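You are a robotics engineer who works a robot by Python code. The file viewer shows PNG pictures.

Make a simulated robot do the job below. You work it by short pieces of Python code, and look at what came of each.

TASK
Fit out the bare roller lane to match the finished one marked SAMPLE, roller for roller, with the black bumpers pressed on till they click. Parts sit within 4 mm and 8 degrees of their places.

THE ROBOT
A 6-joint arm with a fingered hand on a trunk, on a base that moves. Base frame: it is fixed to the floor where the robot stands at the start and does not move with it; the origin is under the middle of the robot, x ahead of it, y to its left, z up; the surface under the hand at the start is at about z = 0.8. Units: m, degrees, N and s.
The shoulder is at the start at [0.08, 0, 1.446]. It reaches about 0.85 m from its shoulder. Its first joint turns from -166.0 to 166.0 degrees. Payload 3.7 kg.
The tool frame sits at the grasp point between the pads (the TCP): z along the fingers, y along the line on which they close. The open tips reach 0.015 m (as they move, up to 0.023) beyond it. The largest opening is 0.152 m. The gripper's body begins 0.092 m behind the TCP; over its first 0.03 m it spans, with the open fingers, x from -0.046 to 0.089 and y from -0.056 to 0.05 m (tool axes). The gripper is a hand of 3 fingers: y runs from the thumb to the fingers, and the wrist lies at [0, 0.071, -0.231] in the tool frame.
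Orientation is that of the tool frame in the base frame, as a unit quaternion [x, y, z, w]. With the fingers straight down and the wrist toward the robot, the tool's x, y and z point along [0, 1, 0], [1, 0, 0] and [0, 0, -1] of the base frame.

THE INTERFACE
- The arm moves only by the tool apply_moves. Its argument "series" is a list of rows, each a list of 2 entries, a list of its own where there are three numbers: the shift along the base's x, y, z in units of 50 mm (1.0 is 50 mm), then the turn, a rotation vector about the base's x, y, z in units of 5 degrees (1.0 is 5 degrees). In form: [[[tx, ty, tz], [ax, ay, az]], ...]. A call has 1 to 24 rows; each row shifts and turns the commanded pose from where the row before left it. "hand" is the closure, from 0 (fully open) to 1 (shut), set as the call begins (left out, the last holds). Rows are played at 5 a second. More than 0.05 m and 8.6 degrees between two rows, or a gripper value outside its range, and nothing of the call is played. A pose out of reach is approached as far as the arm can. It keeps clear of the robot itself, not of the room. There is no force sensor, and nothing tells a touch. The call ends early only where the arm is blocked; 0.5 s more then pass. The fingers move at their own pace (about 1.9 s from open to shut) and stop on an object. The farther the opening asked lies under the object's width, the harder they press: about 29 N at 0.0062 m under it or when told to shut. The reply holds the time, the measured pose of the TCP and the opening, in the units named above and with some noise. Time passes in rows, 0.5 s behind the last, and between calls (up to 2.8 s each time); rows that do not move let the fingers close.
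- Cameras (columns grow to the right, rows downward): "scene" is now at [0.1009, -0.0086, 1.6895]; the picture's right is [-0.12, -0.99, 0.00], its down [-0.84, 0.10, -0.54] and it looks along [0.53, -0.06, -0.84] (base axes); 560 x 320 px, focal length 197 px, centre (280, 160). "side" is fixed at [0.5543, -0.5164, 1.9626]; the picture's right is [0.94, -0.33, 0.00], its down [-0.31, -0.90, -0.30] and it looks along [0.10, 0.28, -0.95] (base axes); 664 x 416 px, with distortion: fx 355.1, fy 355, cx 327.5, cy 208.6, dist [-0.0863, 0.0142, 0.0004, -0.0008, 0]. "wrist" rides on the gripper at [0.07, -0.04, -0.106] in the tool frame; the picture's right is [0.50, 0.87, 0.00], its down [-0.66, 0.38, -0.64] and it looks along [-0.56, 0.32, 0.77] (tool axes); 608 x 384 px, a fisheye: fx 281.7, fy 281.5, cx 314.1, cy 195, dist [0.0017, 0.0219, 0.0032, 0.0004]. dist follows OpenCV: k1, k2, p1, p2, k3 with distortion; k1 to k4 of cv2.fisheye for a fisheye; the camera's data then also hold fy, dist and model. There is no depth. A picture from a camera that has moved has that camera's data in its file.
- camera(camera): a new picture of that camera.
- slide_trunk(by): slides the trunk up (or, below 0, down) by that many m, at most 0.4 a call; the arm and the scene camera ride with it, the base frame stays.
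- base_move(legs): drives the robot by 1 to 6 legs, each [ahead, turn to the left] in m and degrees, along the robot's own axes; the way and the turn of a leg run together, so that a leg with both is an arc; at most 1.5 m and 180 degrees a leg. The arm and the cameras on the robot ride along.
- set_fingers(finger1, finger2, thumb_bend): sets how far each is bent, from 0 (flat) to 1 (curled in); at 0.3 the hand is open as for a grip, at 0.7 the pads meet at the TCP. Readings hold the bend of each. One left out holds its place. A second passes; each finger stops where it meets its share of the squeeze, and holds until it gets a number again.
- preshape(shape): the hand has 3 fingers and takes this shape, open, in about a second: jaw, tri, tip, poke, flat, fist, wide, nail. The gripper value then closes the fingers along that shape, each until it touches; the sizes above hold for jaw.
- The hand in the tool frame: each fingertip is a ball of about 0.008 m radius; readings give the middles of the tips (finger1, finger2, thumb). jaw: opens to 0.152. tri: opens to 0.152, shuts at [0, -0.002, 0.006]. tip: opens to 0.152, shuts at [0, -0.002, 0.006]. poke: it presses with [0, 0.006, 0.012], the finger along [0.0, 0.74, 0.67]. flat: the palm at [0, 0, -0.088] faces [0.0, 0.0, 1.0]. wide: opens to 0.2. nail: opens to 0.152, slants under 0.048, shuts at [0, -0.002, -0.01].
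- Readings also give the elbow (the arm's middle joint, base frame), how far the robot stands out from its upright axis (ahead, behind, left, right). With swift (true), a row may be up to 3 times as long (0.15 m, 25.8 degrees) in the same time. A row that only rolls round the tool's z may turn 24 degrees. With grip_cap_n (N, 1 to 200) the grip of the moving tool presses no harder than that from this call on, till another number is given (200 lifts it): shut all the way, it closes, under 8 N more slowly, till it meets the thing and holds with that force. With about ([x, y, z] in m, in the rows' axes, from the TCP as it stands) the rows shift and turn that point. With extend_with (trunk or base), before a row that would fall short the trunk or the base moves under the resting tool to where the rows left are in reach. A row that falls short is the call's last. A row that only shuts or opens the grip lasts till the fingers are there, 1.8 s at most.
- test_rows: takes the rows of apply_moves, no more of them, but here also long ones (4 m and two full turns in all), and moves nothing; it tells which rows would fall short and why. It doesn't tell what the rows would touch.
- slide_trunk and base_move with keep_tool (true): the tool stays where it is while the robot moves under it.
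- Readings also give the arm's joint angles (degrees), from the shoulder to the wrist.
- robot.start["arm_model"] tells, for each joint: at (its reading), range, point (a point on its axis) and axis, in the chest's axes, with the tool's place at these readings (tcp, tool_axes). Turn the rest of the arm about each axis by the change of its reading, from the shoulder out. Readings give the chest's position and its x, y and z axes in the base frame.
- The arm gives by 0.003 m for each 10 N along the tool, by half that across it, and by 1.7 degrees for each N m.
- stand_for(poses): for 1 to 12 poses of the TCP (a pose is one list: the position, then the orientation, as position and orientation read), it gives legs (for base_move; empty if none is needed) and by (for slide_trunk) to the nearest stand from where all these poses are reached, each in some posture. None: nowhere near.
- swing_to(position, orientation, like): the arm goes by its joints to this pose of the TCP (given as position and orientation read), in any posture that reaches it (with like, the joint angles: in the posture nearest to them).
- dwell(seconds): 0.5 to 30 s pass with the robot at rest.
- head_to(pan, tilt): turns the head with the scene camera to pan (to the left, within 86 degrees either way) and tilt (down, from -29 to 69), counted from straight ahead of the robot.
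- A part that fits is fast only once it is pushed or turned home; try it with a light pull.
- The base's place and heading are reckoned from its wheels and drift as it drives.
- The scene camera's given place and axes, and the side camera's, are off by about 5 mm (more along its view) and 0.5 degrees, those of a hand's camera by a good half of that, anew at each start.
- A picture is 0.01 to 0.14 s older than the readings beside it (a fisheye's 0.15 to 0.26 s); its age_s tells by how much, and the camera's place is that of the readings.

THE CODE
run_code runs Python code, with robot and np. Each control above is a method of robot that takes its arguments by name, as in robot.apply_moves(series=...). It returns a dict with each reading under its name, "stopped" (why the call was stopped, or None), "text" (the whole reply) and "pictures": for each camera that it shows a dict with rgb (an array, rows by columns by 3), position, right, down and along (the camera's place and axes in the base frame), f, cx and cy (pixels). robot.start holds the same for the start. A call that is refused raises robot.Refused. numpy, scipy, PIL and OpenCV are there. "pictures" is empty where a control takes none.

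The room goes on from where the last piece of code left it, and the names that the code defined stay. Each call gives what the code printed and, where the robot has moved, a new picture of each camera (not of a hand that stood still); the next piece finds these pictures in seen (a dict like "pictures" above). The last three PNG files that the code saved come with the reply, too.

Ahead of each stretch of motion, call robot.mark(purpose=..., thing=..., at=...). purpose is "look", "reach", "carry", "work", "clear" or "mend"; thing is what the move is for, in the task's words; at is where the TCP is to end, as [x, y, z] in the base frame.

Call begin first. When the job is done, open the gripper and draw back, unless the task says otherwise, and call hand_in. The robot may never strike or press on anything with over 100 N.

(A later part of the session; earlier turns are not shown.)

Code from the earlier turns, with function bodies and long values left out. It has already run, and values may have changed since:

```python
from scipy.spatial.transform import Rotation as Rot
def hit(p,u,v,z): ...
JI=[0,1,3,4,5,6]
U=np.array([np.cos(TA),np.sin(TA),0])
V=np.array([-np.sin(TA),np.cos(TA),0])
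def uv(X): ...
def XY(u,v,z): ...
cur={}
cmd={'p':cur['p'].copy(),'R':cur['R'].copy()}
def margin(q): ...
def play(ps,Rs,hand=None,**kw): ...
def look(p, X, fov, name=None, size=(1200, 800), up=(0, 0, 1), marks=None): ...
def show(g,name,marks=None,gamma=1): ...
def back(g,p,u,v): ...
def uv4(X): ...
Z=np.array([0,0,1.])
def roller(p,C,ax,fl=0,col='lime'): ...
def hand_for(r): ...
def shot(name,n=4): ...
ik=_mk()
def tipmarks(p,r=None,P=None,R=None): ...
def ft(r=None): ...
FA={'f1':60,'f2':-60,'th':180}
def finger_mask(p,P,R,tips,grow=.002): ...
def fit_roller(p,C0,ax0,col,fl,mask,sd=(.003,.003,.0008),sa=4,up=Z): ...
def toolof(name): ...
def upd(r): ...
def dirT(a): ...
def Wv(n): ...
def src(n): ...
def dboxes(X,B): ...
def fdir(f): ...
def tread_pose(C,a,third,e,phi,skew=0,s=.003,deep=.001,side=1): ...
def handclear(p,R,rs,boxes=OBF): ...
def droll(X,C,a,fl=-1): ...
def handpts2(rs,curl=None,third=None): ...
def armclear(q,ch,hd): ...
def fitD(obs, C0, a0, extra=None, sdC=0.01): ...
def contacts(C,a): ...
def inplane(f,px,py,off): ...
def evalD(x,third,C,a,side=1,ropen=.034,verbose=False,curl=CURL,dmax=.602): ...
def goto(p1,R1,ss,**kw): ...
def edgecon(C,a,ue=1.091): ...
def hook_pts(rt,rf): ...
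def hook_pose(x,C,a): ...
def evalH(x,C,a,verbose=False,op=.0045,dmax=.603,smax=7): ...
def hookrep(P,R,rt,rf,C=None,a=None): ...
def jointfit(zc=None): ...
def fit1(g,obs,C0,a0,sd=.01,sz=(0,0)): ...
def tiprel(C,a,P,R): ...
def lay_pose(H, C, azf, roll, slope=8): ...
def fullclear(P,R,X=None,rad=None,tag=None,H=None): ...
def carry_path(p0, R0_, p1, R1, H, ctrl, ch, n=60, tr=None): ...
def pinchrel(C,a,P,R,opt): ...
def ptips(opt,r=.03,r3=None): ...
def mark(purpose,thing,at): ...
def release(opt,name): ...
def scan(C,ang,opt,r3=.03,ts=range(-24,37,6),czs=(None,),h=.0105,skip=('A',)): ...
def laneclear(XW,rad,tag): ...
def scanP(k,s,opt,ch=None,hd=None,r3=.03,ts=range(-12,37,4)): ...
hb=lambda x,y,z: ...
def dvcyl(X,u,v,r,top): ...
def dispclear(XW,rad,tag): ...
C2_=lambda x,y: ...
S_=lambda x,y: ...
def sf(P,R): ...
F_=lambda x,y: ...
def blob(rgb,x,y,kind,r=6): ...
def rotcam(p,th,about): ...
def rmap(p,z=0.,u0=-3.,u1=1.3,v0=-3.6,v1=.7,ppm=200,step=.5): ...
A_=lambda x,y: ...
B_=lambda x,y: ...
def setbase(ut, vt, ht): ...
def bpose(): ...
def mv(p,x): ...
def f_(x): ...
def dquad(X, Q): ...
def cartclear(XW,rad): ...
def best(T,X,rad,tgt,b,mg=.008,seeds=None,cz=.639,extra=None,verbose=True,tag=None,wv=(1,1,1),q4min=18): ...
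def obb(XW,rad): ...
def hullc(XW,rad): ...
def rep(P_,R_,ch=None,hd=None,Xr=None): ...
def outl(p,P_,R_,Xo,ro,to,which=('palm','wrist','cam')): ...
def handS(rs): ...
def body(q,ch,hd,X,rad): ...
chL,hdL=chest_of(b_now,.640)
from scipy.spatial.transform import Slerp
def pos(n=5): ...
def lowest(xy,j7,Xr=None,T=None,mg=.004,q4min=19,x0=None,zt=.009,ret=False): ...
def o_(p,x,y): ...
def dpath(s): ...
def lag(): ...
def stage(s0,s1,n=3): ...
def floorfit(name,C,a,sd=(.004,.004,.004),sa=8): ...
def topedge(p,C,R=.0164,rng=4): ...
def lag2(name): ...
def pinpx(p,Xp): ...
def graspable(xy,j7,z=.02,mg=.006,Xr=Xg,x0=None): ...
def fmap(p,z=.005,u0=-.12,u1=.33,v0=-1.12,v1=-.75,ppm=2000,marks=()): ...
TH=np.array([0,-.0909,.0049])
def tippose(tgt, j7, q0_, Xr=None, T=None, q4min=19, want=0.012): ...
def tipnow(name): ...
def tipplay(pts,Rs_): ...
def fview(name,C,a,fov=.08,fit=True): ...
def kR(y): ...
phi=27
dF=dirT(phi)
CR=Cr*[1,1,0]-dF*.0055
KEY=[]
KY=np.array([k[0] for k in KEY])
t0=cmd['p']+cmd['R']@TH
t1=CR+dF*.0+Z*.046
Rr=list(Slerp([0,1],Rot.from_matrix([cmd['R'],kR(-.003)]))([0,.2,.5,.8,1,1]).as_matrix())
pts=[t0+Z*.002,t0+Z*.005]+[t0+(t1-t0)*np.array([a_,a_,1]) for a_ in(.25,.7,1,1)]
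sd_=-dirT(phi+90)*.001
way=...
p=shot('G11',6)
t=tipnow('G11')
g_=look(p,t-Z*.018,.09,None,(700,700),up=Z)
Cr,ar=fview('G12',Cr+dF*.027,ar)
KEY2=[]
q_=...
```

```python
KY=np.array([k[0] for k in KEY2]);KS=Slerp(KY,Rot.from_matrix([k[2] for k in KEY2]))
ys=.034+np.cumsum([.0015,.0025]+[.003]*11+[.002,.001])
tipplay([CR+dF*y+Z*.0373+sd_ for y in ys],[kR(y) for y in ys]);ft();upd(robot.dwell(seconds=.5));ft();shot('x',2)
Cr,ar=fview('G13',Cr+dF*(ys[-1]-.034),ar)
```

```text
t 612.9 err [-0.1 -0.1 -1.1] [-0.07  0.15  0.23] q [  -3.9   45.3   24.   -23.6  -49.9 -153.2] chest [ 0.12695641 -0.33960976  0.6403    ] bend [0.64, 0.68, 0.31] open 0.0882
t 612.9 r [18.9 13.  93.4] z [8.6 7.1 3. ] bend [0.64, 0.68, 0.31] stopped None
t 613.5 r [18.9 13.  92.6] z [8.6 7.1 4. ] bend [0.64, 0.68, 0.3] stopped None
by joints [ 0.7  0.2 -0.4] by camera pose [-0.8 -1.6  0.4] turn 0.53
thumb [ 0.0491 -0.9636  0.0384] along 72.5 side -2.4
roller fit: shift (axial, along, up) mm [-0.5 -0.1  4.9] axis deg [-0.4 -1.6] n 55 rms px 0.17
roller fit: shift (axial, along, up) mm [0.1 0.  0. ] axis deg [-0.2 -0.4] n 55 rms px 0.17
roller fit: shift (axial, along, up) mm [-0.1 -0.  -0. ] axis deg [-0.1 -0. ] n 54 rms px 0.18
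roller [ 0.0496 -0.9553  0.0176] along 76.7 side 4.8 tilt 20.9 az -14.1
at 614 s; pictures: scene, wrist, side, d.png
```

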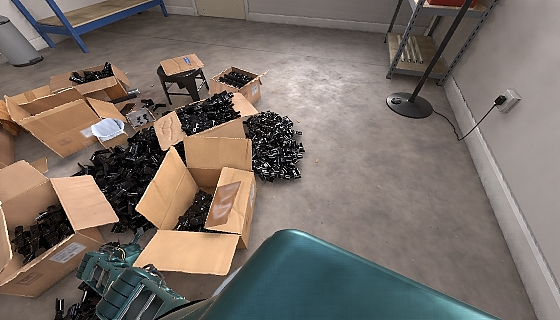

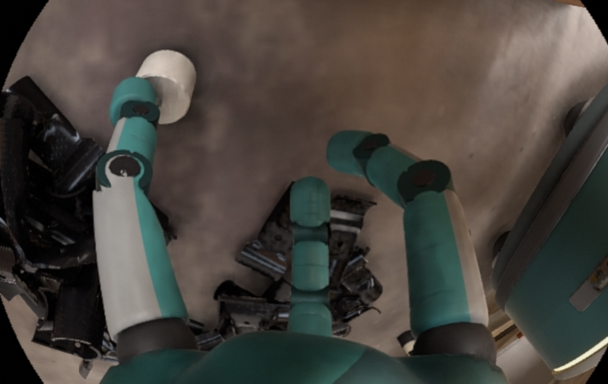

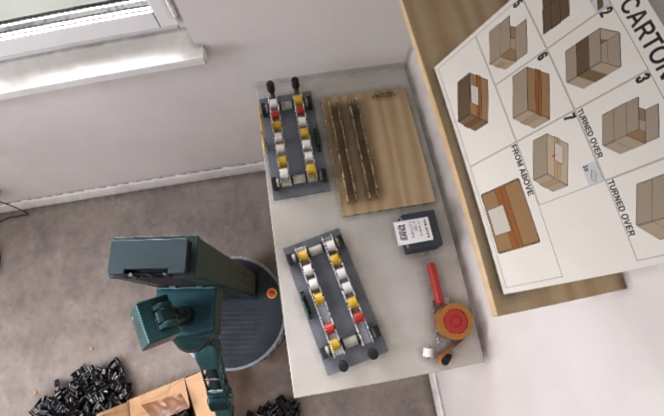

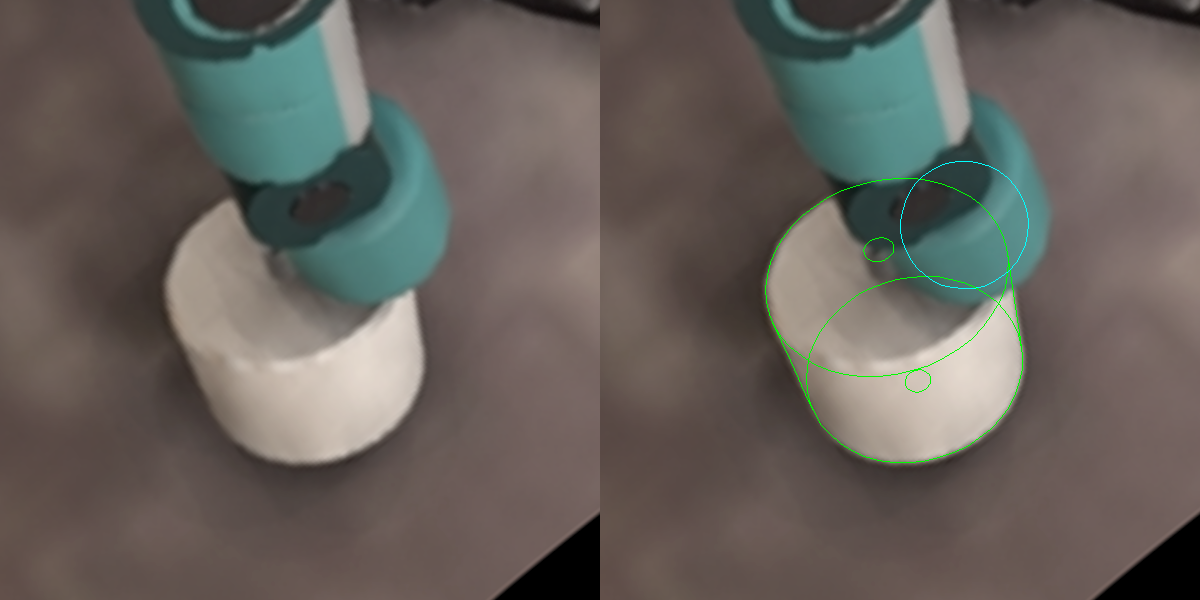

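```python
def Raxis(a,psi):
    # tool z against the roller's axis a, tool y toward the azimuth psi
    z=-a/np.linalg.norm(a);y=dirT(psi);y=y-z*(y@z);y/=np.linalg.norm(y);return np.c_[np.cross(y,z),y,z]
def lean(t,az): return Z*np.cos(np.radians(t))+dirT(az)*np.sin(np.radians(t))
Xg=handS([.034]*3)
for uu,vv in((.09,-.94),(.10,-.935),(.11,-.93),(.12,-.93),(.115,-.94),(.13,-.935)):
    o=[]
    for t,az in((10,-14),(15,-14),(20,-14),(15,15),(20,15),(15,45)):
        bst=None
        for psi in range(40,131,10):
            R_=Raxis(lean(t,az),psi);P_=XY(uu,vv,.0215)-R_@[0,0,.008];q,d=ik(P_,R_,chL,hdL)
            if q is None or d>.6045 or q[6]>0 or margin(q)<2: continue
            _,_,XW,r2=body(q,chL,hdL,Xg[0],Xg[1]);c=cartclear(XW,r2).min()
            if bst is None or c>bst[0]: bst=(c,psi,d)
        o.append(None if bst is None else (round(bst[0]*1e3),bst[1],round(float(bst[2]),3)))
    print(uu,vv,o)
```

```text
0.09 -0.94 [None, None, None, None, None, (4, 60, 0.601)]
0.1 -0.935 [None, None, None, (15, 80, 0.604), (20, 90, 0.602), (19, 50, 0.603)]
0.11 -0.93 [None, None, None, (32, 70, 0.604), (38, 80, 0.602), (26, 50, 0.599)]
0.12 -0.93 [None, None, None, (32, 80, 0.6), (47, 80, 0.603), (35, 50, 0.6)]
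0.115 -0.94 [None, None, None, None, None, (27, 60, 0.601)]
0.13 -0.935 [None, None, None, (43, 80, 0.604), (50, 90, 0.603), (41, 50, 0.604)]
at 614 s; pictures: none, as the robot has not moved
```

```python
y0=ys[-1];t0=CR+dF*y0+Z*.0373+sd_;ds=np.cumsum([.0015,.0025]+[.003]*10+[.002,.001]);d2=dirT(27)
tipplay([t0+d2*x for x in ds],[kR(y0+x) for x in ds]);ft();upd(robot.dwell(seconds=.5));ft();shot('x',2)
Cr,ar=fview('G14',Cr+d2*ds[-1],ar);y0+=ds[-1];t0=t0+d2*ds[-1]
```

```text
t 616.8 err [-2.   0.6 -2.1] [-0.37  0.1  -0.01] q [  -7.5   46.1   23.5  -23.   -55.6 -152.8] chest [ 0.12695388 -0.33970973  0.6403    ] bend [0.64, 0.68, 0.31] open 0.0862
t 616.8 r [18.9 13.  91.2] z [8.6 7.1 4. ] bend [0.64, 0.68, 0.31] stopped None
t 617.3 r [18.9 13.  91.2] z [8.6 7.1 4. ] bend [0.64, 0.68, 0.31] stopped None
by joints [-0.3 -0.2 -0.7] by camera pose [-0.6 -1.4 -1.9] turn 0.58
thumb [ 0.0819 -0.9466  0.0362] along 109.5 side -2.1
roller fit: shift (axial, along, up) mm [-0.7  1.3  1. ] axis deg [-0.5  0.1] n 3 rms px 0.43
roller fit: shift (axial, along, up) mm [ 0.2 -0.1 -0.5] axis deg [0.1 0.1] n 3 rms px 0.11
roller fit: shift (axial, along, up) mm [ 0.1 -0.2 -0.4] axis deg [0.6 0.3] n 5 rms px 1.06
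roller [ 0.0815 -0.9387  0.0175] along 112.7 side 5.1 tilt 20.4 az -13.2
at 617 s; pictures: scene, wrist, side, d.png
```

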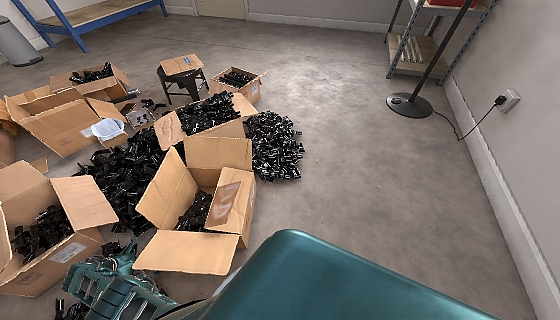

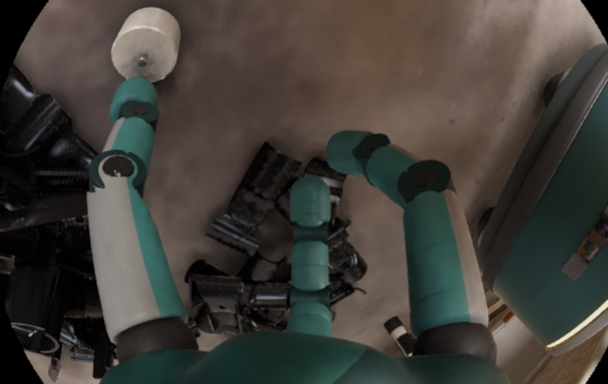

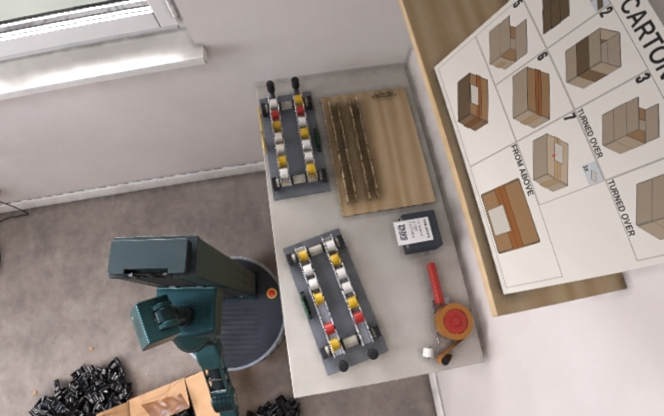

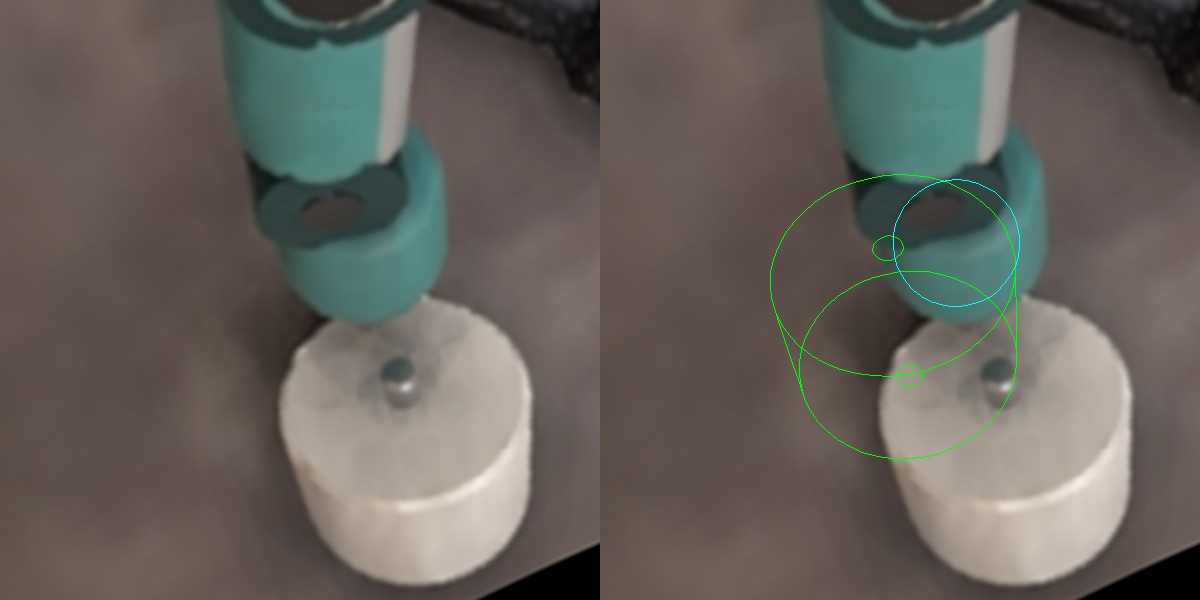

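```python
p=Wv('G14');g_=look(p,Cr+Z*.01,.08,None,(600,600),up=Z);pin=hit(p,*back(g_,p,398,372),.032);print(uv4(pin))
def refit(name,C,a,up=None,sa=6):
    p=Wv(name);m=finger_mask(p,*toolof(name),cur['r']['fingertips']);up=np.cross(Z,a)/np.linalg.norm(np.cross(Z,a)) if up is None else up
    for it in range(4): C,a,e=fit_roller(p,C,a,'W',0,m,sd=(.003,.003,.003),sa=sa,up=up)
    print('roller',uv4(C),'tilt %.1f az %.1f'%(np.degrees(np.arccos(a[2])),np.degrees(np.arctan2(a@V,a@U))))
    g_=look(p,C,.08,None,(600,600),up=Z);show(g_,'d.png',roller(g_,C,a,0)+tipmarks(g_,None,*toolof(name)),.75);return C,a
a_=lean(19,-30);Cr,ar=refit('G14',pin-a_*.0165,a_)
```

```text
[ 0.0662 -0.9446  0.032 ]
roller fit: shift (axial, along, up) mm [-0.6  1.2 -3. ] axis deg [-0.5  9.1] n 66 rms px 0.16
roller fit: shift (axial, along, up) mm [-0.1 -0.1  0. ] axis deg [-0.3  0.1] n 68 rms px 0.17
roller fit: shift (axial, along, up) mm [ 0.  0. -0.] axis deg [ 0.1 -0.1] n 68 rms px 0.16
roller fit: shift (axial, along, up) mm [-0.1 -0.   0. ] axis deg [-0.1  0. ] n 68 rms px 0.18
roller [ 0.059  -0.9438  0.0161] tilt 21.6 az -4.8
at 617 s; pictures: d.png
```

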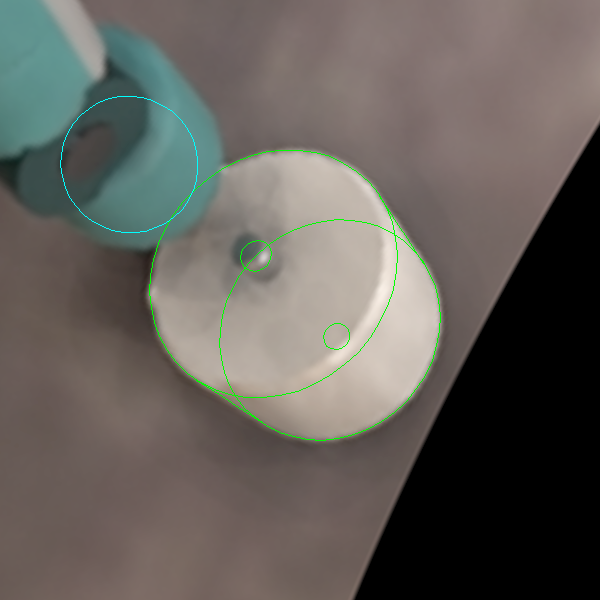

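```python
off_=tipnow('G14')-(cmd['p']+cmd['R']@TH);off_[2]=0;print(uv4(off_))
d3=dirT(19);n3=dirT(109);Cc=Cr*[1,1,0]-off_*.7;pinT=Cc+ar*[1,1,0]*.0165
b0_=pinT+n3*.0012
tc=cmd['p']+cmd['R']@TH
def yof(t): return (t-CR)@dF
pts=[tc+Z*.004,tc+Z*.008+(b0_-d3*.013-tc)*[.15,.15,0],tc+Z*.0095+(b0_-d3*.013-tc)*[.55,.55,0],tc+Z*.009+(b0_-d3*.013-tc)*[.92,.92,0],b0_-d3*.013+Z*.0445,b0_-d3*.012+Z*.0415,b0_-d3*.0105+Z*.0392,b0_-d3*.0085+Z*.0382]
pts+=[b0_+d3*(x-.0085)+Z*.0378 for x in np.cumsum([.002,.0025]+[.003]*7+[.002,.001])]
for t in pts[::4]: rep(t-kR(yof(t))@TH,kR(yof(t)))
tipplay(pts,[kR(yof(t)) for t in pts]);ft();upd(robot.dwell(seconds=.5));ft();shot('x',2)
p=shot('G15',6);Cr,ar=refit('G15',Cr+d3*.025,ar);print('thumb',uv4(tipnow('G15')))
```

```text
[-0.0009 -0.0016  0.    ]
[ 0.118 -0.868  0.075] thumb [ 0.083 -0.945  0.041] d 0.6019 [  -7.   44.   29.  -22.  -59. -155.] carton 30 palm hull 7 obb -11
[ 0.09  -0.868  0.074] thumb [ 0.053 -0.946  0.044] d 0.5911 [  -4.   39.   40.  -21.  -60. -158.] carton 14 palm hull -11 obb -22
[ 0.095 -0.866  0.068] thumb [ 0.059 -0.944  0.038] d 0.5956 [  -5.   40.   36.  -21.  -59. -157.] carton 20 palm hull -6 obb -21
[ 0.106 -0.863  0.07 ] thumb [ 0.07  -0.94   0.038] d 0.5966 [  -6.   41.   35.  -21.  -60. -156.] carton 23 palm hull -0 obb -20
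[ 0.117 -0.86   0.072] thumb [ 0.081 -0.937  0.038] d 0.5977 [  -7.   41.   34.  -21.  -61. -156.] carton 27 palm hull 6 obb -19
t 621.5 err [ 0.3 -1.1 -0.5] [-0.27  0.15  0.32] q [  -7.8   42.4   31.8  -21.8  -60.4 -155.4] chest [ 0.12705891 -0.33951232  0.6403    ] bend [0.64, 0.68, 0.31] open 0.0843
t 621.5 r [18.9 13.  88.6] z [8.6 7.1 4.6] bend [0.64, 0.68, 0.31] stopped None
t 622.0 r [18.9 13.  92.7] z [8.6 7.1 4. ] bend [0.64, 0.68, 0.3] stopped None
roller fit: shift (axial, along, up) mm [ 1.5 -2.5 -0.9] axis deg [13.6 -8.8] n 42 rms px 0.67
roller fit: shift (axial, along, up) mm [ 0.2 -0.5 -0.4] axis deg [-3.7 -4.4] n 42 rms px 0.31
roller fit: shift (axial, along, up) mm [-0.1 -0.1 -0.1] axis deg [-1.  -0.9] n 43 rms px 0.22
roller fit: shift (axial, along, up) mm [0.4 0.1 0. ] axis deg [-0.7 -0.8] n 44 rms px 0.25
roller [ 0.0859 -0.9374  0.0169] tilt 20.1 az -52.3
thumb [ 0.084  -0.9383  0.0374]
at 622 s; pictures: scene, wrist, side, d.png
```

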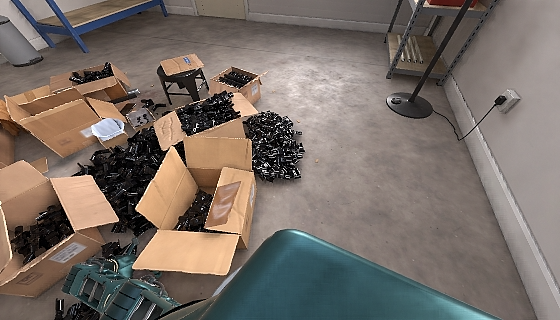

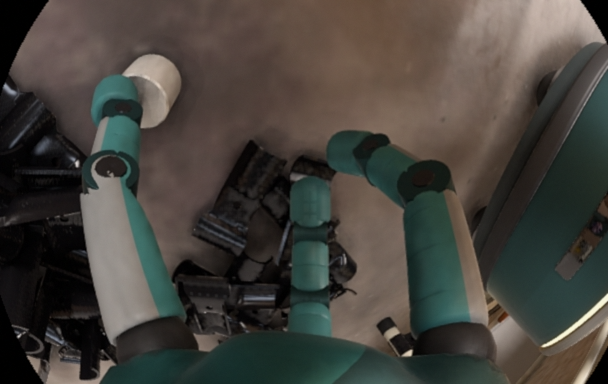

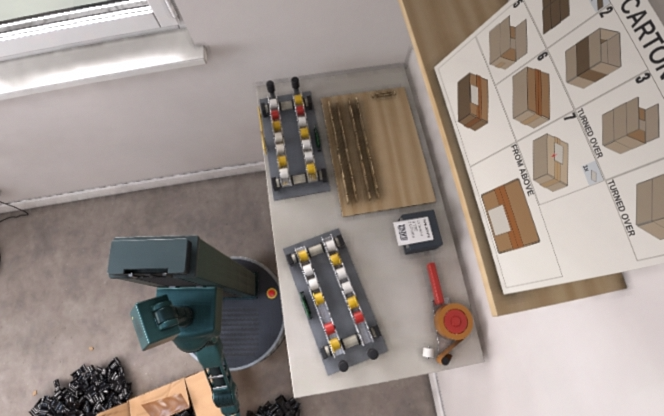

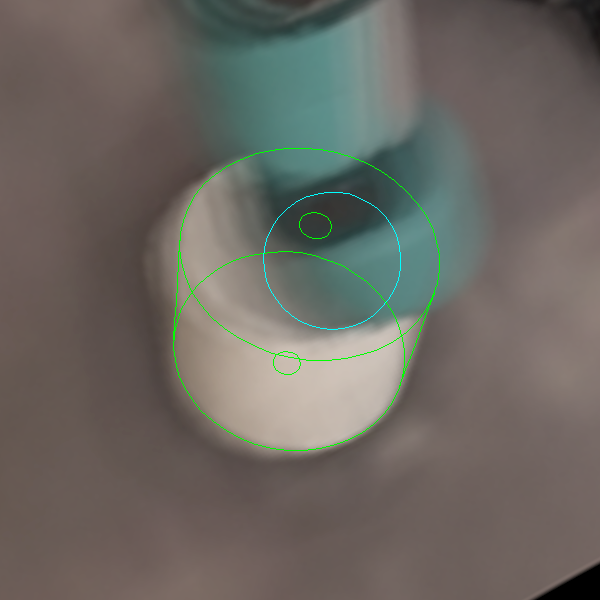

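```python
shot('G16',1);Cr,ar=refit('G16',Cr,ar);print('thumb',uv4(tipnow('G16')))
```

```text
roller fit: shift (axial, along, up) mm [-0.3  0.8  2.1] axis deg [ 0.2 -1. ] n 5 rms px 1.22
roller fit: shift (axial, along, up) mm [ 2.6 10.9  4.9] axis deg [14.7 -3.3] n 38 rms px 0.56
roller fit: shift (axial, along, up) mm [-1.2 -1.4  0.7] axis deg [-8.4  4.5] n 50 rms px 0.26
roller fit: shift (axial, along, up) mm [-2.2 -1.   0.4] axis deg [-1.3  1.1] n 50 rms px 0.24
roller [ 0.0872 -0.9257  0.0195] tilt 15.1 az -46.4
thumb [ 0.084 -0.938  0.037]
at 624 s; pictures: d.png
```

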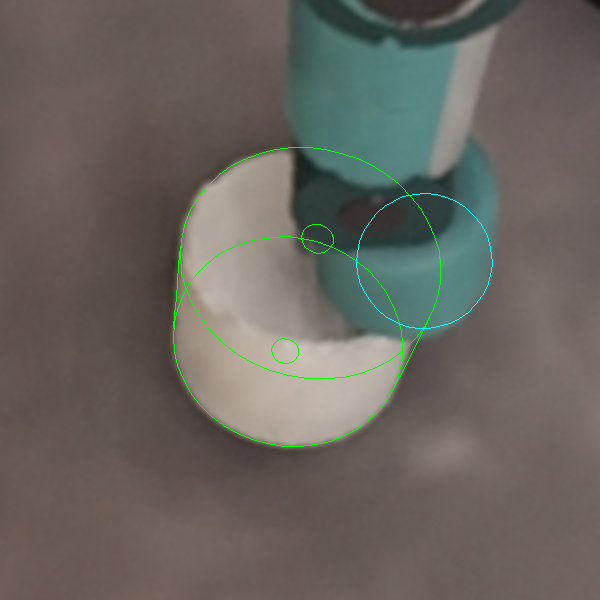

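```python
tc=cmd['p']+cmd['R']@TH;R_=cmd['R'].copy()
tipplay([tc+Z*.004,tc+Z*.009,tc+Z*.011,tc+Z*.011],[R_]*4);ft();shot('x',2)
p=shot('G17',4);t=tipnow('G17');g_=look(p,Cr,.09,None,(700,700),up=Z);show(g_,'a.png',[],.75)
Cr,ar=refit('G17',Cr*[1,1,0]+Z*.017,lean(21,-60));print('thumb',uv4(t))
```

```text
t 624.6 err [ 0.3 -0.8 -1.8] [0.2  0.11 0.42] q [  -7.7   40.6   37.8  -20.8  -64.5 -157.4] chest [ 0.12695388 -0.33970973  0.6403    ] bend [0.64, 0.68, 0.31] open 0.0862
t 624.6 r [18.9 13.  90.8] z [8.6 7.1 4.3] bend [0.64, 0.68, 0.31] stopped None
roller fit: shift (axial, along, up) mm [ 1.1  0.1 -0. ] axis deg [0.1 3.6] n 53 rms px 0.27
roller fit: shift (axial, along, up) mm [ 0.3  0.2 -0. ] axis deg [ 0.4 -0.2] n 53 rms px 0.16
roller fit: shift (axial, along, up) mm [-0.1 -0.1 -0. ] axis deg [-0.3  0.1] n 53 rms px 0.26
roller fit: shift (axial, along, up) mm [ 0.   0.1 -0. ] axis deg [ 0.5 -0.2] n 53 rms px 0.15
roller [ 0.0872 -0.9259  0.0183] tilt 20.5 az -50.5
thumb [ 0.0841 -0.9369  0.0486]
at 625 s; pictures: scene, wrist, side, a.png, d.png
```

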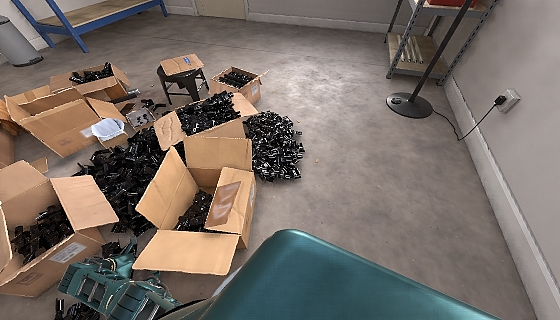

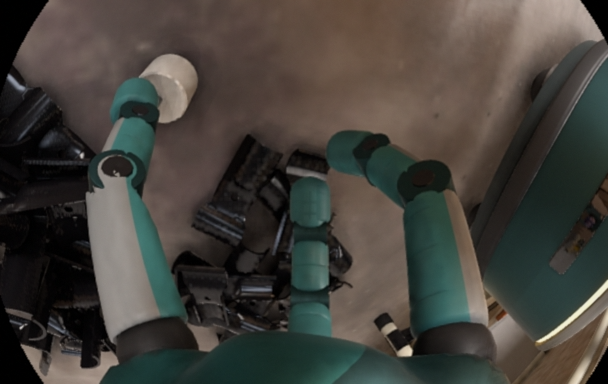

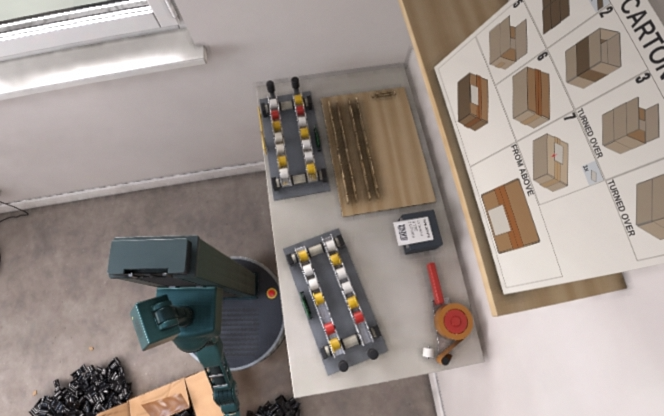

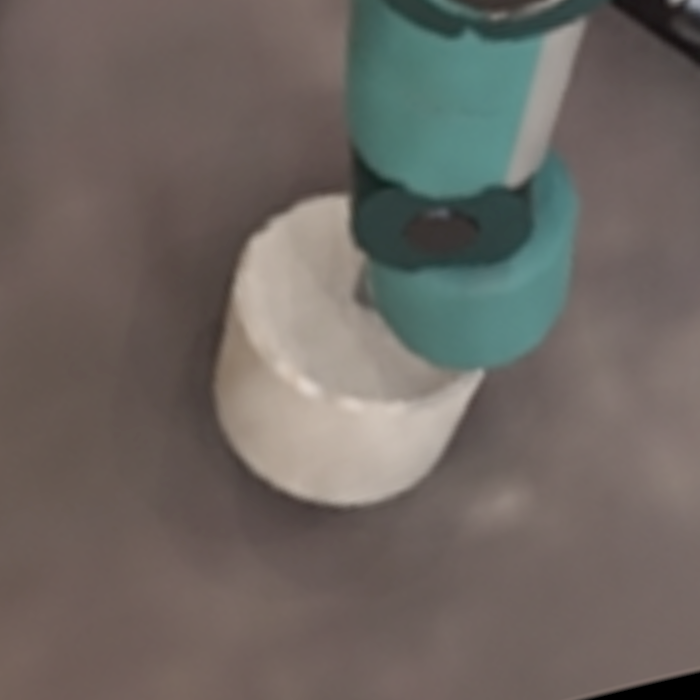

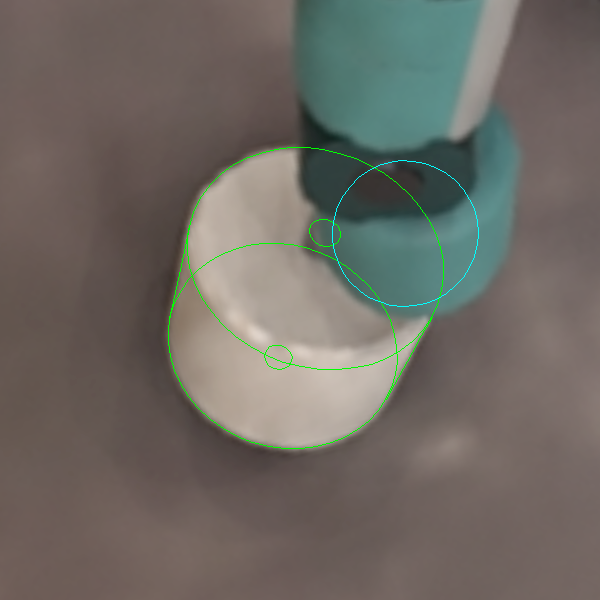

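```python
def gripeval(C,a,R_,h,ro=.033):
    M=C+a*h;P_=M-R_@[0,0,.0085];q,d=ik(P_,R_,chL,hdL)
    if q is None: return None
    Xx,rr,tg=XG33;_,_,XW,r2=body(q,chL,hdL,Xx,rr);c=cartclear(XW,r2).min()
    T=np.array([M+R_@fdir(f)*ro for f in FA]);fl=T[:,2].min()-.0095;ax=[((R_@fdir(f))*.0255+a*h)@a for f in FA]
    return dict(d=d,room=c,floor=fl,ax=np.array(ax),mis=np.degrees(np.arccos(-R_[:,2]@a)),q=q,P=P_)
XG33=handS([.033]*3)
def gripsearch(C,a,n=8):
    o=[]
    for t in(8,12,16,20,24):
      for az in range(-45,61,15):
        for psi in range(10,121,10):
            R_=Raxis(lean(t,az),psi)
            for h in(.002,.004,.006):
                e=gripeval(C,a,R_,h)
                if e is None or e['d']>.6045 or e['q'][6]>0 or margin(e['q'])<2 or e['room']<.006 or e['floor']<.001: continue
                o.append((round(float(e['ax'].max()*1e3),1),round(float(e['mis'])),t,az,psi,h,round(float(e['d']),4),round(float(e['room']*1e3)),round(float(e['floor']*1e3),1),(e['ax']*1e3).round().tolist()))
    o.sort()
    for x in o[:n]: print(x)
    if not o: print('none')
    return o
Cs=Cr*[1,1,0]+Z*.0172
print('here');gripsearch(Cs,ar)
print('further on');gripsearch(XY(.108,-.918,.0172),lean(21,-15));gripsearch(XY(.108,-.918,.0172),lean(21,-52),3);gripsearch(XY(.10,-.918,.0172),lean(21,20),3)
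```

```text
here
(8.6, 27, 16, 45, 40, 0.002, 0.604, 14, 4.3, [-10.0, 7.0, 9.0])
(10.1, 30, 20, 45, 40, 0.002, 0.6039, 22, 3.0, [-10.0, 6.0, 10.0])
(10.2, 27, 16, 45, 50, 0.002, 0.5972, 8, 4.3, [-9.0, 5.0, 10.0])
(10.5, 30, 16, 60, 30, 0.002, 0.6025, 7, 1.6, [-10.0, 11.0, 6.0])
(10.6, 27, 16, 45, 40, 0.004, 0.6032, 14, 6.2, [-8.0, 9.0, 11.0])
(11.0, 24, 16, 30, 60, 0.002, 0.5993, 12, 1.6, [-7.0, 2.0, 11.0])
(11.3, 33, 20, 60, 40, 0.004, 0.593, 9, 2.7, [-10.0, 11.0, 11.0])
(11.4, 33, 20, 60, 50, 0.002, 0.5883, 7, 2.2, [-12.0, 6.0, 11.0])
further on
(4.0, 7, 16, 0, 80, 0.002, 0.6022, 28, 1.0, [-1.0, 3.0, 4.0])
(4.4, 7, 16, 0, 90, 0.002, 0.5991, 20, 1.7, [-1.0, 2.0, 4.0])
(4.6, 10, 12, 0, 80, 0.002, 0.5989, 15, 3.1, [-2.0, 5.0, 4.0])
(5.0, 12, 12, 15, 80, 0.002, 0.5916, 10, 2.7, [-3.0, 4.0, 5.0])
(5.1, 12, 12, 15, 70, 0.002, 0.5955, 18, 2.7, [-3.0, 5.0, 4.0])
(5.2, 10, 12, 0, 70, 0.002, 0.6029, 24, 2.8, [-2.0, 5.0, 3.0])
(5.4, 15, 12, 30, 70, 0.002, 0.5887, 11, 3.1, [-5.0, 5.0, 5.0])
(5.6, 15, 16, 30, 60, 0.002, 0.5939, 28, 1.6, [-4.0, 5.0, 6.0])
(7.0, 21, 8, 30, 50, 0.002, 0.601, 17, 6.0, [-7.0, 6.0, 7.0])
(7.2, 23, 8, 45, 50, 0.002, 0.5964, 10, 6.9, [-8.0, 7.0, 7.0])
(7.7, 25, 12, 45, 40, 0.002, 0.6004, 22, 5.6, [-9.0, 8.0, 7.0])
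(4.4, 9, 20, 45, 60, 0.002, 0.5851, 23, 1.5, [-2.0, 4.0, 3.0])
(4.5, 10, 24, 45, 50, 0.002, 0.5929, 27, 1.8, [-2.0, 4.0, 4.0])
(4.6, 6, 16, 30, 50, 0.002, 0.6, 25, 2.5, [1.0, 5.0, 1.0])
at 625 s; pictures: none, as the robot has not moved
```

```python
off_=tipnow('G17')-(cmd['p']+cmd['R']@TH);off_[2]=0;print(uv4(off_))
d3=dirT(30);n3=dirT(120);Cc=Cr*[1,1,0]-off_*.7;pinT=Cc+lean(22,-55)*[1,1,0]*.0165;b0_=pinT-n3*.001;print(uv4(b0_))
tc=cmd['p']+cmd['R']@TH
pts=[b0_-d3*.011+Z*.046,b0_-d3*.012+Z*.042,b0_-d3*.0115+Z*.039,b0_-d3*.0105+Z*.038]
pts+=[b0_+d3*(x-.0105)+Z*.038 for x in np.cumsum([.0015,.002,.0025]+[.003]*7+[.002])];e_=pts[-1];pts+=[e_+Z*.002+d3*.0005,e_+Z*.007,e_+Z*.012,e_+Z*.014]
for t in pts[::4]: rep(t-kR(yof(t))@TH,kR(yof(t)))
tipplay(pts,[kR(yof(t)) for t in pts]);ft();shot('x',2)
p=shot('G18',4);t=tipnow('G18');g_=look(p,Cr+d3*.02,.09,None,(700,700),up=Z);show(g_,'a.png',[],.75);print('thumb',uv4(t))
Cr2,ar2=refit('G18',(Cr+d3*.02)*[1,1,0]+Z*.017,lean(21,-10))
```

```text
[-0.0001 -0.0013  0.    ]
[ 0.0913 -0.9309  0.    ]
[ 0.117 -0.86   0.081] thumb [ 0.082 -0.936  0.046] d 0.5933 [  -7.   40.   38.  -21.  -64. -157.] carton 21 palm hull 2 obb -19
[ 0.119 -0.859  0.073] thumb [ 0.084 -0.935  0.038] d 0.5976 [  -8.   41.   34.  -21.  -62. -156.] carton 27 palm hull 7 obb -19
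[ 0.127 -0.854  0.075] thumb [ 0.093 -0.93   0.038] d 0.5972 [  -9.   41.   34.  -21.  -63. -156.] carton 29 palm hull 11 obb -20
[ 0.137 -0.849  0.076] thumb [ 0.103 -0.924  0.038] d 0.5966 [ -10.   41.   35.  -21.  -65. -156.] carton 30 palm hull 13 obb -11
[ 0.141 -0.847  0.084] thumb [ 0.107 -0.922  0.045] d 0.5926 [ -10.   40.   39.  -20.  -68. -157.] carton 26 palm hull 13 obb -7
t 628.7 err [-0.2  0.7 -0.2] [0.04 0.14 0.23] q [ -10.2   39.7   40.8  -20.2  -70.1 -157.9] chest [ 0.12695388 -0.33970973  0.6403    ] bend [0.64, 0.68, 0.31] open 0.0862
t 628.7 r [18.9 13.  90.8] z [8.6 7.1 4.3] bend [0.64, 0.68, 0.31] stopped None
thumb [ 0.1078 -0.923   0.0524]
roller fit: shift (axial, along, up) mm [-1.2 -0.6 -1. ] axis deg [  2.  -10.8] n 30 rms px 0.94
roller fit: shift (axial, along, up) mm [-1.   2.5 -0.5] axis deg [19.2 -2.1] n 30 rms px 0.69
roller fit: shift (axial, along, up) mm [-2.9 -0.1 -0.5] axis deg [ 4.7 -0.3] n 40 rms px 0.93
roller fit: shift (axial, along, up) mm [-2.8 -0.3 -0.8] axis deg [-2.8 -1.7] n 36 rms px 0.77
roller [ 0.1024 -0.917   0.0095] tilt 14.2 az -107.4
at 629 s; pictures: scene, wrist, side, a.png, d.png
```

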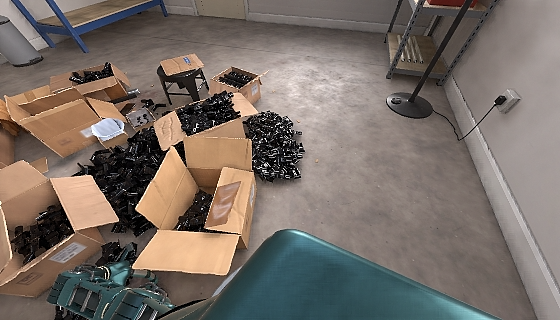

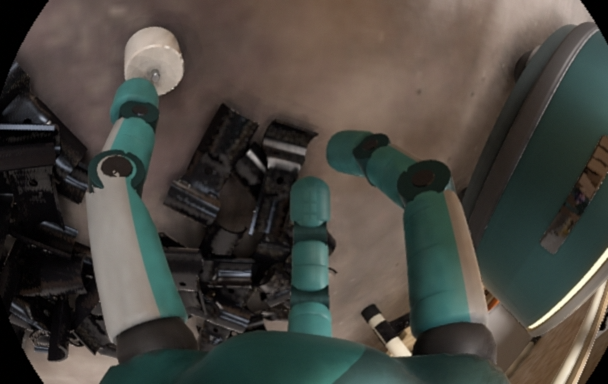

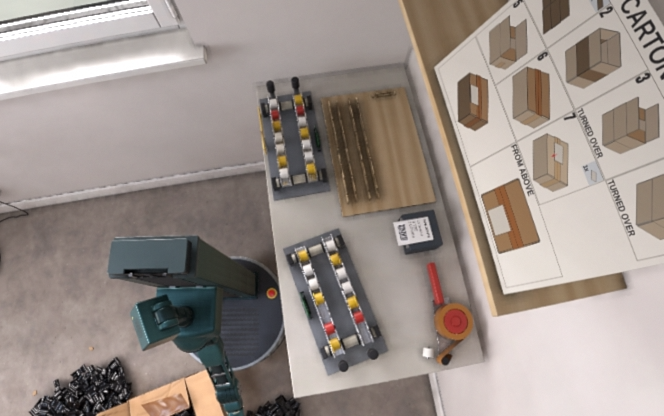

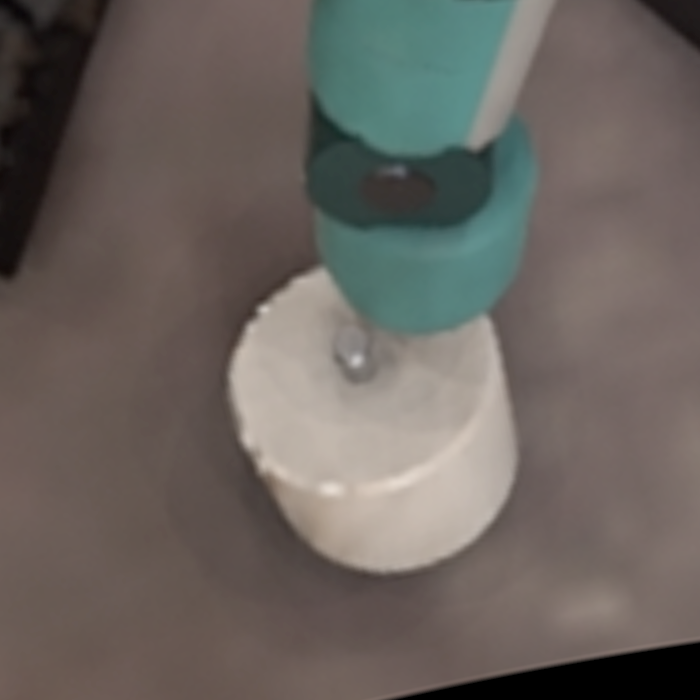

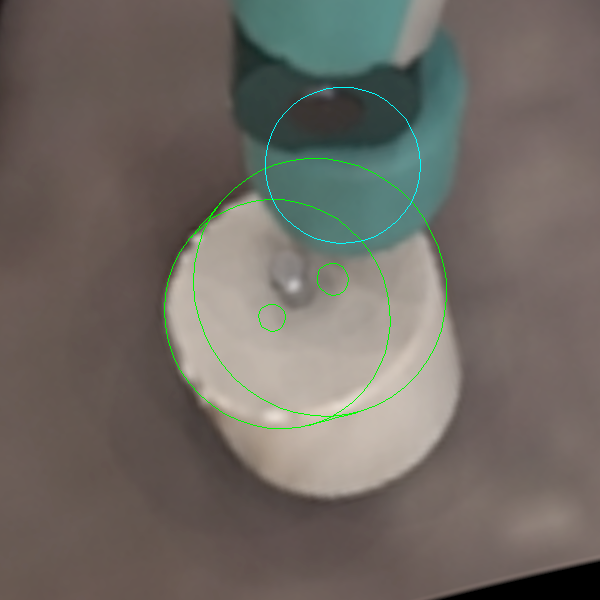

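```python
pin=hit(p,*back(g_,p,353,347),.0325);print(uv4(pin));a_=lean(21,5)
Cr,ar=refit('G18',pin-a_*.0165,a_)
Cs=Cr*[1,1,0]+Z*.0172;o=gripsearch(Cs,ar,10)
```

```text
[ 0.1023 -0.9157  0.0325]
roller fit: shift (axial, along, up) mm [ 1.1  1.5 -1.2] axis deg [-2.1  3.8] n 60 rms px 0.36
roller fit: shift (axial, along, up) mm [-0.1  0.  -0. ] axis deg [0.  0.1] n 60 rms px 0.3
roller fit: shift (axial, along, up) mm [-0. -0. -0.] axis deg [-0.1  0. ] n 60 rms px 0.31
roller fit: shift (axial, along, up) mm [ 0. -0. -0.] axis deg [-0.1  0. ] n 60 rms px 0.3
roller [ 0.0955 -0.9175  0.0186] tilt 23.6 az 14.8
(5.3, 12, 24, 45, 50, 0.002, 0.5923, 26, 1.7, [-3.0, 5.0, 4.0])
(5.7, 9, 16, 0, 80, 0.002, 0.6013, 16, 1.0, [1.0, 6.0, -1.0])
(5.8, 12, 20, 45, 60, 0.002, 0.5846, 20, 1.4, [-3.0, 6.0, 3.0])
(5.9, 9, 16, 0, 90, 0.002, 0.5985, 8, 1.7, [1.0, 6.0, -1.0])
(5.9, 9, 16, 30, 60, 0.002, 0.5928, 17, 1.6, [-1.0, 6.0, 1.0])
(6.0, 9, 16, 30, 50, 0.002, 0.5994, 23, 2.5, [-0.0, 6.0, 0.0])
(6.1, 12, 24, 45, 40, 0.002, 0.5995, 34, 1.7, [-3.0, 6.0, 3.0])
(6.4, 7, 20, 0, 90, 0.004, 0.6005, 22, 1.6, [4.0, 6.0, 1.0])
(6.4, 7, 20, 30, 60, 0.004, 0.5927, 26, 1.4, [1.0, 6.0, 4.0])
(6.4, 12, 20, 45, 50, 0.002, 0.5908, 23, 3.0, [-3.0, 6.0, 2.0])
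at 629 s; pictures: d.png
```

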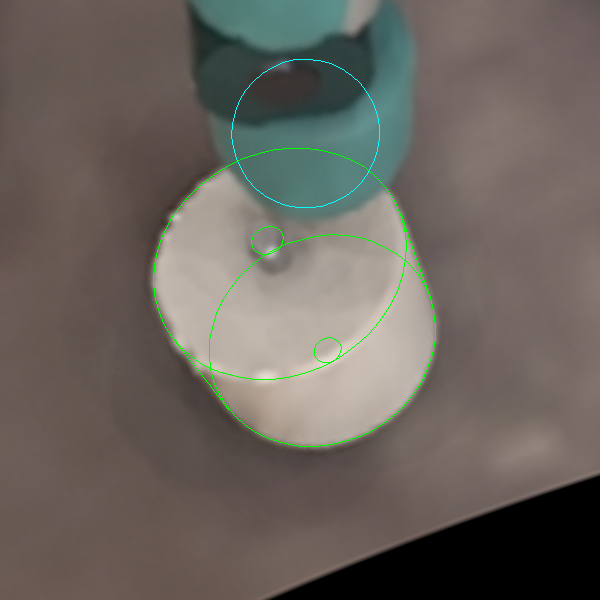

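```python
RGp=Raxis(lean(20,28),52);e=gripeval(Cs,ar,RGp,.003);print({k:np.round(v,4) for k,v in e.items()});pGp=e['P'];pHv=pGp-RGp[:,2]*.034
p0_,R0c=cmd['p'].copy(),cmd['R'].copy();ss=np.array([.04,.12,.24,.38,.53,.68,.81,.92,.98,1,1])
ps=[p0_+(pHv-p0_)*np.array([s_,s_,s_**2.2])+Z*.008*np.sin(np.pi*s_) for s_ in ss];Rs=list(Slerp([0,1],Rot.from_matrix([R0c,RGp]))(ss).as_matrix())
for i,(P_,R_) in enumerate(zip(ps,Rs)):
    Xr=handS([min(.033,.019+.008*i),min(.033,.013+.008*i),max(.033,.091-.007*i)]);XW=P_+Xr[0]@R_.T;print('roller %.0f'%((droll(XW,Cs,ar,0)-Xr[1]).min()*1e3),end=' ');rep(P_,R_,Xr=Xr)
```

```text
{'d': np.float64(0.6004), 'room': np.float64(0.0234), 'floor': np.float64(0.0012), 'ax': array([0.0008, 0.0054, 0.0028]), 'mis': np.float64(6.0467), 'q': array([-12.6916,  32.6672,   0.    ,  30.6432, -71.7485, -41.961 ,
       -93.6825]), 'P': array([-0.0573, -0.9194,  0.0279])}
roller 15 [ 0.14  -0.849  0.092] thumb [ 0.105 -0.925  0.055] d 0.5851 [ -10.   38.   45.  -21.  -71. -157.] carton 20 palm hull 12 obb -8
roller 23 [ 0.137 -0.854  0.094] thumb [ 0.101 -0.931  0.062] d 0.5783 [ -10.   36.   49.  -22.  -71. -156.] carton 17 palm hull 11 obb -11
roller 32 [ 0.133 -0.862  0.095] thumb [ 0.094 -0.94   0.071] d 0.5695 [ -11.   33.   54.  -25.  -70. -153.] carton 15 palm hull 8 obb -15
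roller 40 [ 0.129 -0.871  0.095] thumb [ 0.087 -0.95   0.079] d 0.5619 [ -11.   31.   58.  -29.  -67. -149.] carton 13 palm hull 7 obb -17
roller 44 [ 0.124 -0.88   0.091] thumb [ 0.079 -0.959  0.085] d 0.5576 [ -12.   28.   60.  -33.  -63. -144.] carton 15 palm hull 6 obb -19
roller 43 [ 0.12  -0.89   0.085] thumb [ 0.072 -0.968  0.088] d 0.5579 [ -13.   27.   60.  -39.  -59. -136.] carton 14 cam hull 7 obb -18
roller 39 [ 0.115 -0.898  0.076] thumb [ 0.066 -0.974  0.088] d 0.5622 [ -13.   26.   58.  -46.  -55. -128.] carton 7 cam hull 5 obb -15
roller 32 [ 0.112 -0.905  0.067] thumb [ 0.061 -0.979  0.086] d 0.5688 [ -14.   26.   55.  -53.  -51. -118.] carton 3 cam hull 3 obb -12
roller 26 [ 0.11  -0.909  0.062] thumb [ 0.059 -0.981  0.084] d 0.5736 [ -14.   26.   52.  -58.  -49. -112.] carton 3 cam hull 1 obb -10
roller 24 [ 0.11 -0.91  0.06] thumb [ 0.058 -0.982  0.083] d 0.5754 [ -14.   26.   51.  -60.  -49. -110.] carton 3 cam hull 0 obb -9
roller 24 [ 0.11 -0.91  0.06] thumb [ 0.058 -0.982  0.083] d 0.5754 [ -14.   26.   51.  -60.  -49. -110.] carton 3 cam hull 0 obb -9
at 629 s; pictures: none, as the robot has not moved
```

```python
o=[]
for t in(14,16,18,20,22):
  for az in range(-10,41,5):
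    for psi in range(60,111,5):
        R_=Raxis(lean(t,az),psi)
        for h in(.003,.004):
            e=gripeval(Cs,ar,R_,h)
            if e is None or e['d']>.6035 or e['q'][6]>0 or margin(e['q'])<3 or e['floor']<.0015 or e['mis']>10: continue
            cs_=[e['room']]
            for b_ in(.017,.034):
                q,d=ik(e['P']-R_[:,2]*b_,R_,chL,hdL);_,_,XW,r2=body(q,chL,hdL,XG33[0],XG33[1]);cs_.append(cartclear(XW,r2).min() if q[6]<0 and margin(q)>3 else -1)
            o.append((round(float(min(cs_)*1e3)),round(float(e['mis'])),t,az,psi,h,round(float(e['d']),4),round(float(e['floor']*1e3),1),(e['ax']*1e3).round().tolist()))
o.sort(reverse=True)
for x in o[:14]: print(x)
```

```text
(24, 8, 18, 0, 80, 0.004, 0.6019, 1.8, [4.0, 7.0, 1.0])
(24, 8, 16, 15, 60, 0.004, 0.6006, 2.5, [3.0, 7.0, 2.0])
(24, 8, 16, 15, 60, 0.003, 0.6013, 1.6, [2.0, 6.0, 1.0])
(24, 8, 16, 10, 65, 0.004, 0.6007, 2.3, [3.0, 7.0, 1.0])
(23, 8, 16, 5, 70, 0.004, 0.6012, 2.3, [4.0, 7.0, 1.0])
(22, 10, 14, 10, 60, 0.004, 0.6023, 3.5, [3.0, 8.0, 1.0])
(22, 10, 14, 10, 60, 0.003, 0.603, 2.6, [2.0, 7.0, -0.0])
(22, 9, 16, 0, 75, 0.004, 0.602, 2.6, [4.0, 8.0, 1.0])
(22, 7, 18, 5, 80, 0.004, 0.5982, 1.5, [4.0, 7.0, 2.0])
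(21, 9, 16, 0, 75, 0.003, 0.6027, 1.7, [3.0, 7.0, -0.0])
(21, 8, 16, 15, 65, 0.004, 0.5975, 2.4, [3.0, 7.0, 2.0])
(21, 8, 16, 10, 70, 0.004, 0.5979, 2.3, [3.0, 7.0, 2.0])
(20, 8, 18, 0, 85, 0.004, 0.6001, 2.1, [4.0, 7.0, 1.0])
(20, 8, 16, 20, 60, 0.004, 0.5974, 2.8, [2.0, 7.0, 2.0])
at 629 s; pictures: none, as the robot has not moved
```

```python
RGp=Raxis(lean(16,10),66);e=gripeval(Cs,ar,RGp,.0035);pGp=e['P'];pHv=pGp-RGp[:,2]*.032
ps=[p0_+(pHv-p0_)*np.array([s_,s_,s_**2.2])+Z*.006*np.sin(np.pi*s_) for s_ in ss];Rs=list(Slerp([0,1],Rot.from_matrix([R0c,RGp]))(ss).as_matrix());okk=True
for i,(P_,R_) in enumerate(zip(ps,Rs)):
    Xr=handS([min(.033,.019+.008*i),min(.033,.013+.008*i),max(.033,.091-.007*i)]);XW=P_+Xr[0]@R_.T;dr=(droll(XW,Cs,ar,0)-Xr[1]).min();q,d=ik(P_,R_,chL,hdL);c=cartclear(*body(q,chL,hdL,Xr[0],Xr[1])[2:]).min()
    print(round(dr*1e3),round(c*1e3),round(d,3),q[JI].round());okk&=dr>.008 and c>.008
if okk:
    mark('mend','white roller on the floor',pGp)
    play(ps,Rs,hand=float(hand_for(.033)),grip_cap_n=15);ft();shot('x',2);p=shot('G19',6);lag2('G19');Cr,ar=refit('G19',Cs,ar)
```

```text
14 21 0.586 [ -10.   38.   44.  -20.  -71. -158.]
21 20 0.582 [ -10.   37.   47.  -21.  -70. -157.]
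29 19 0.576 [ -10.   35.   51.  -23.  -69. -157.]
35 20 0.571 [ -11.   33.   54.  -25.  -66. -155.]
38 22 0.568 [ -11.   32.   55.  -28.  -62. -153.]
37 27 0.568 [ -11.   30.   55.  -31.  -57. -149.]
34 30 0.571 [ -11.   30.   54.  -35.  -52. -145.]
29 28 0.575 [ -11.   29.   51.  -40.  -47. -140.]
24 27 0.578 [ -11.   29.   49.  -43.  -45. -137.]
22 27 0.58 [ -11.   29.   48.  -44.  -44. -136.]
22 27 0.58 [ -11.   29.   48.  -44.  -44. -136.]
t 630.9 err [-0.3 -0.9 -0.9] [-0.07 -0.08  0.11] q [ -11.    29.6   47.9  -43.9  -43.5 -135.5] chest [ 0.12695388 -0.33970973  0.6403    ] bend [0.57, 0.57, 0.57] open 0.0496
t 630.9 r [33.1 33.9 32.5] z [5.6 5.5 6.6] bend [0.57, 0.57, 0.57] stopped None
by joints [ 0.7  0.5 -0.6] by camera pose [-1.2 -1.8  0.4] turn 0.19
roller fit: shift (axial, along, up) mm [-1.8  1.8 -1.6] axis deg [-1.4  0. ] n 82 rms px 0.3
roller fit: shift (axial, along, up) mm [-0.1 -0.1 -0. ] axis deg [-0.1 -0.1] n 82 rms px 0.3
roller fit: shift (axial, along, up) mm [0. 0. 0.] axis deg [0.1 0. ] n 82 rms px 0.29
roller fit: shift (axial, along, up) mm [0. 0. 0.] axis deg [0.  0.1] n 82 rms px 0.3
roller [ 0.0937 -0.9197  0.0162] tilt 25.0 az 14.8
at 631 s; pictures: scene, wrist, side, d.png
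```

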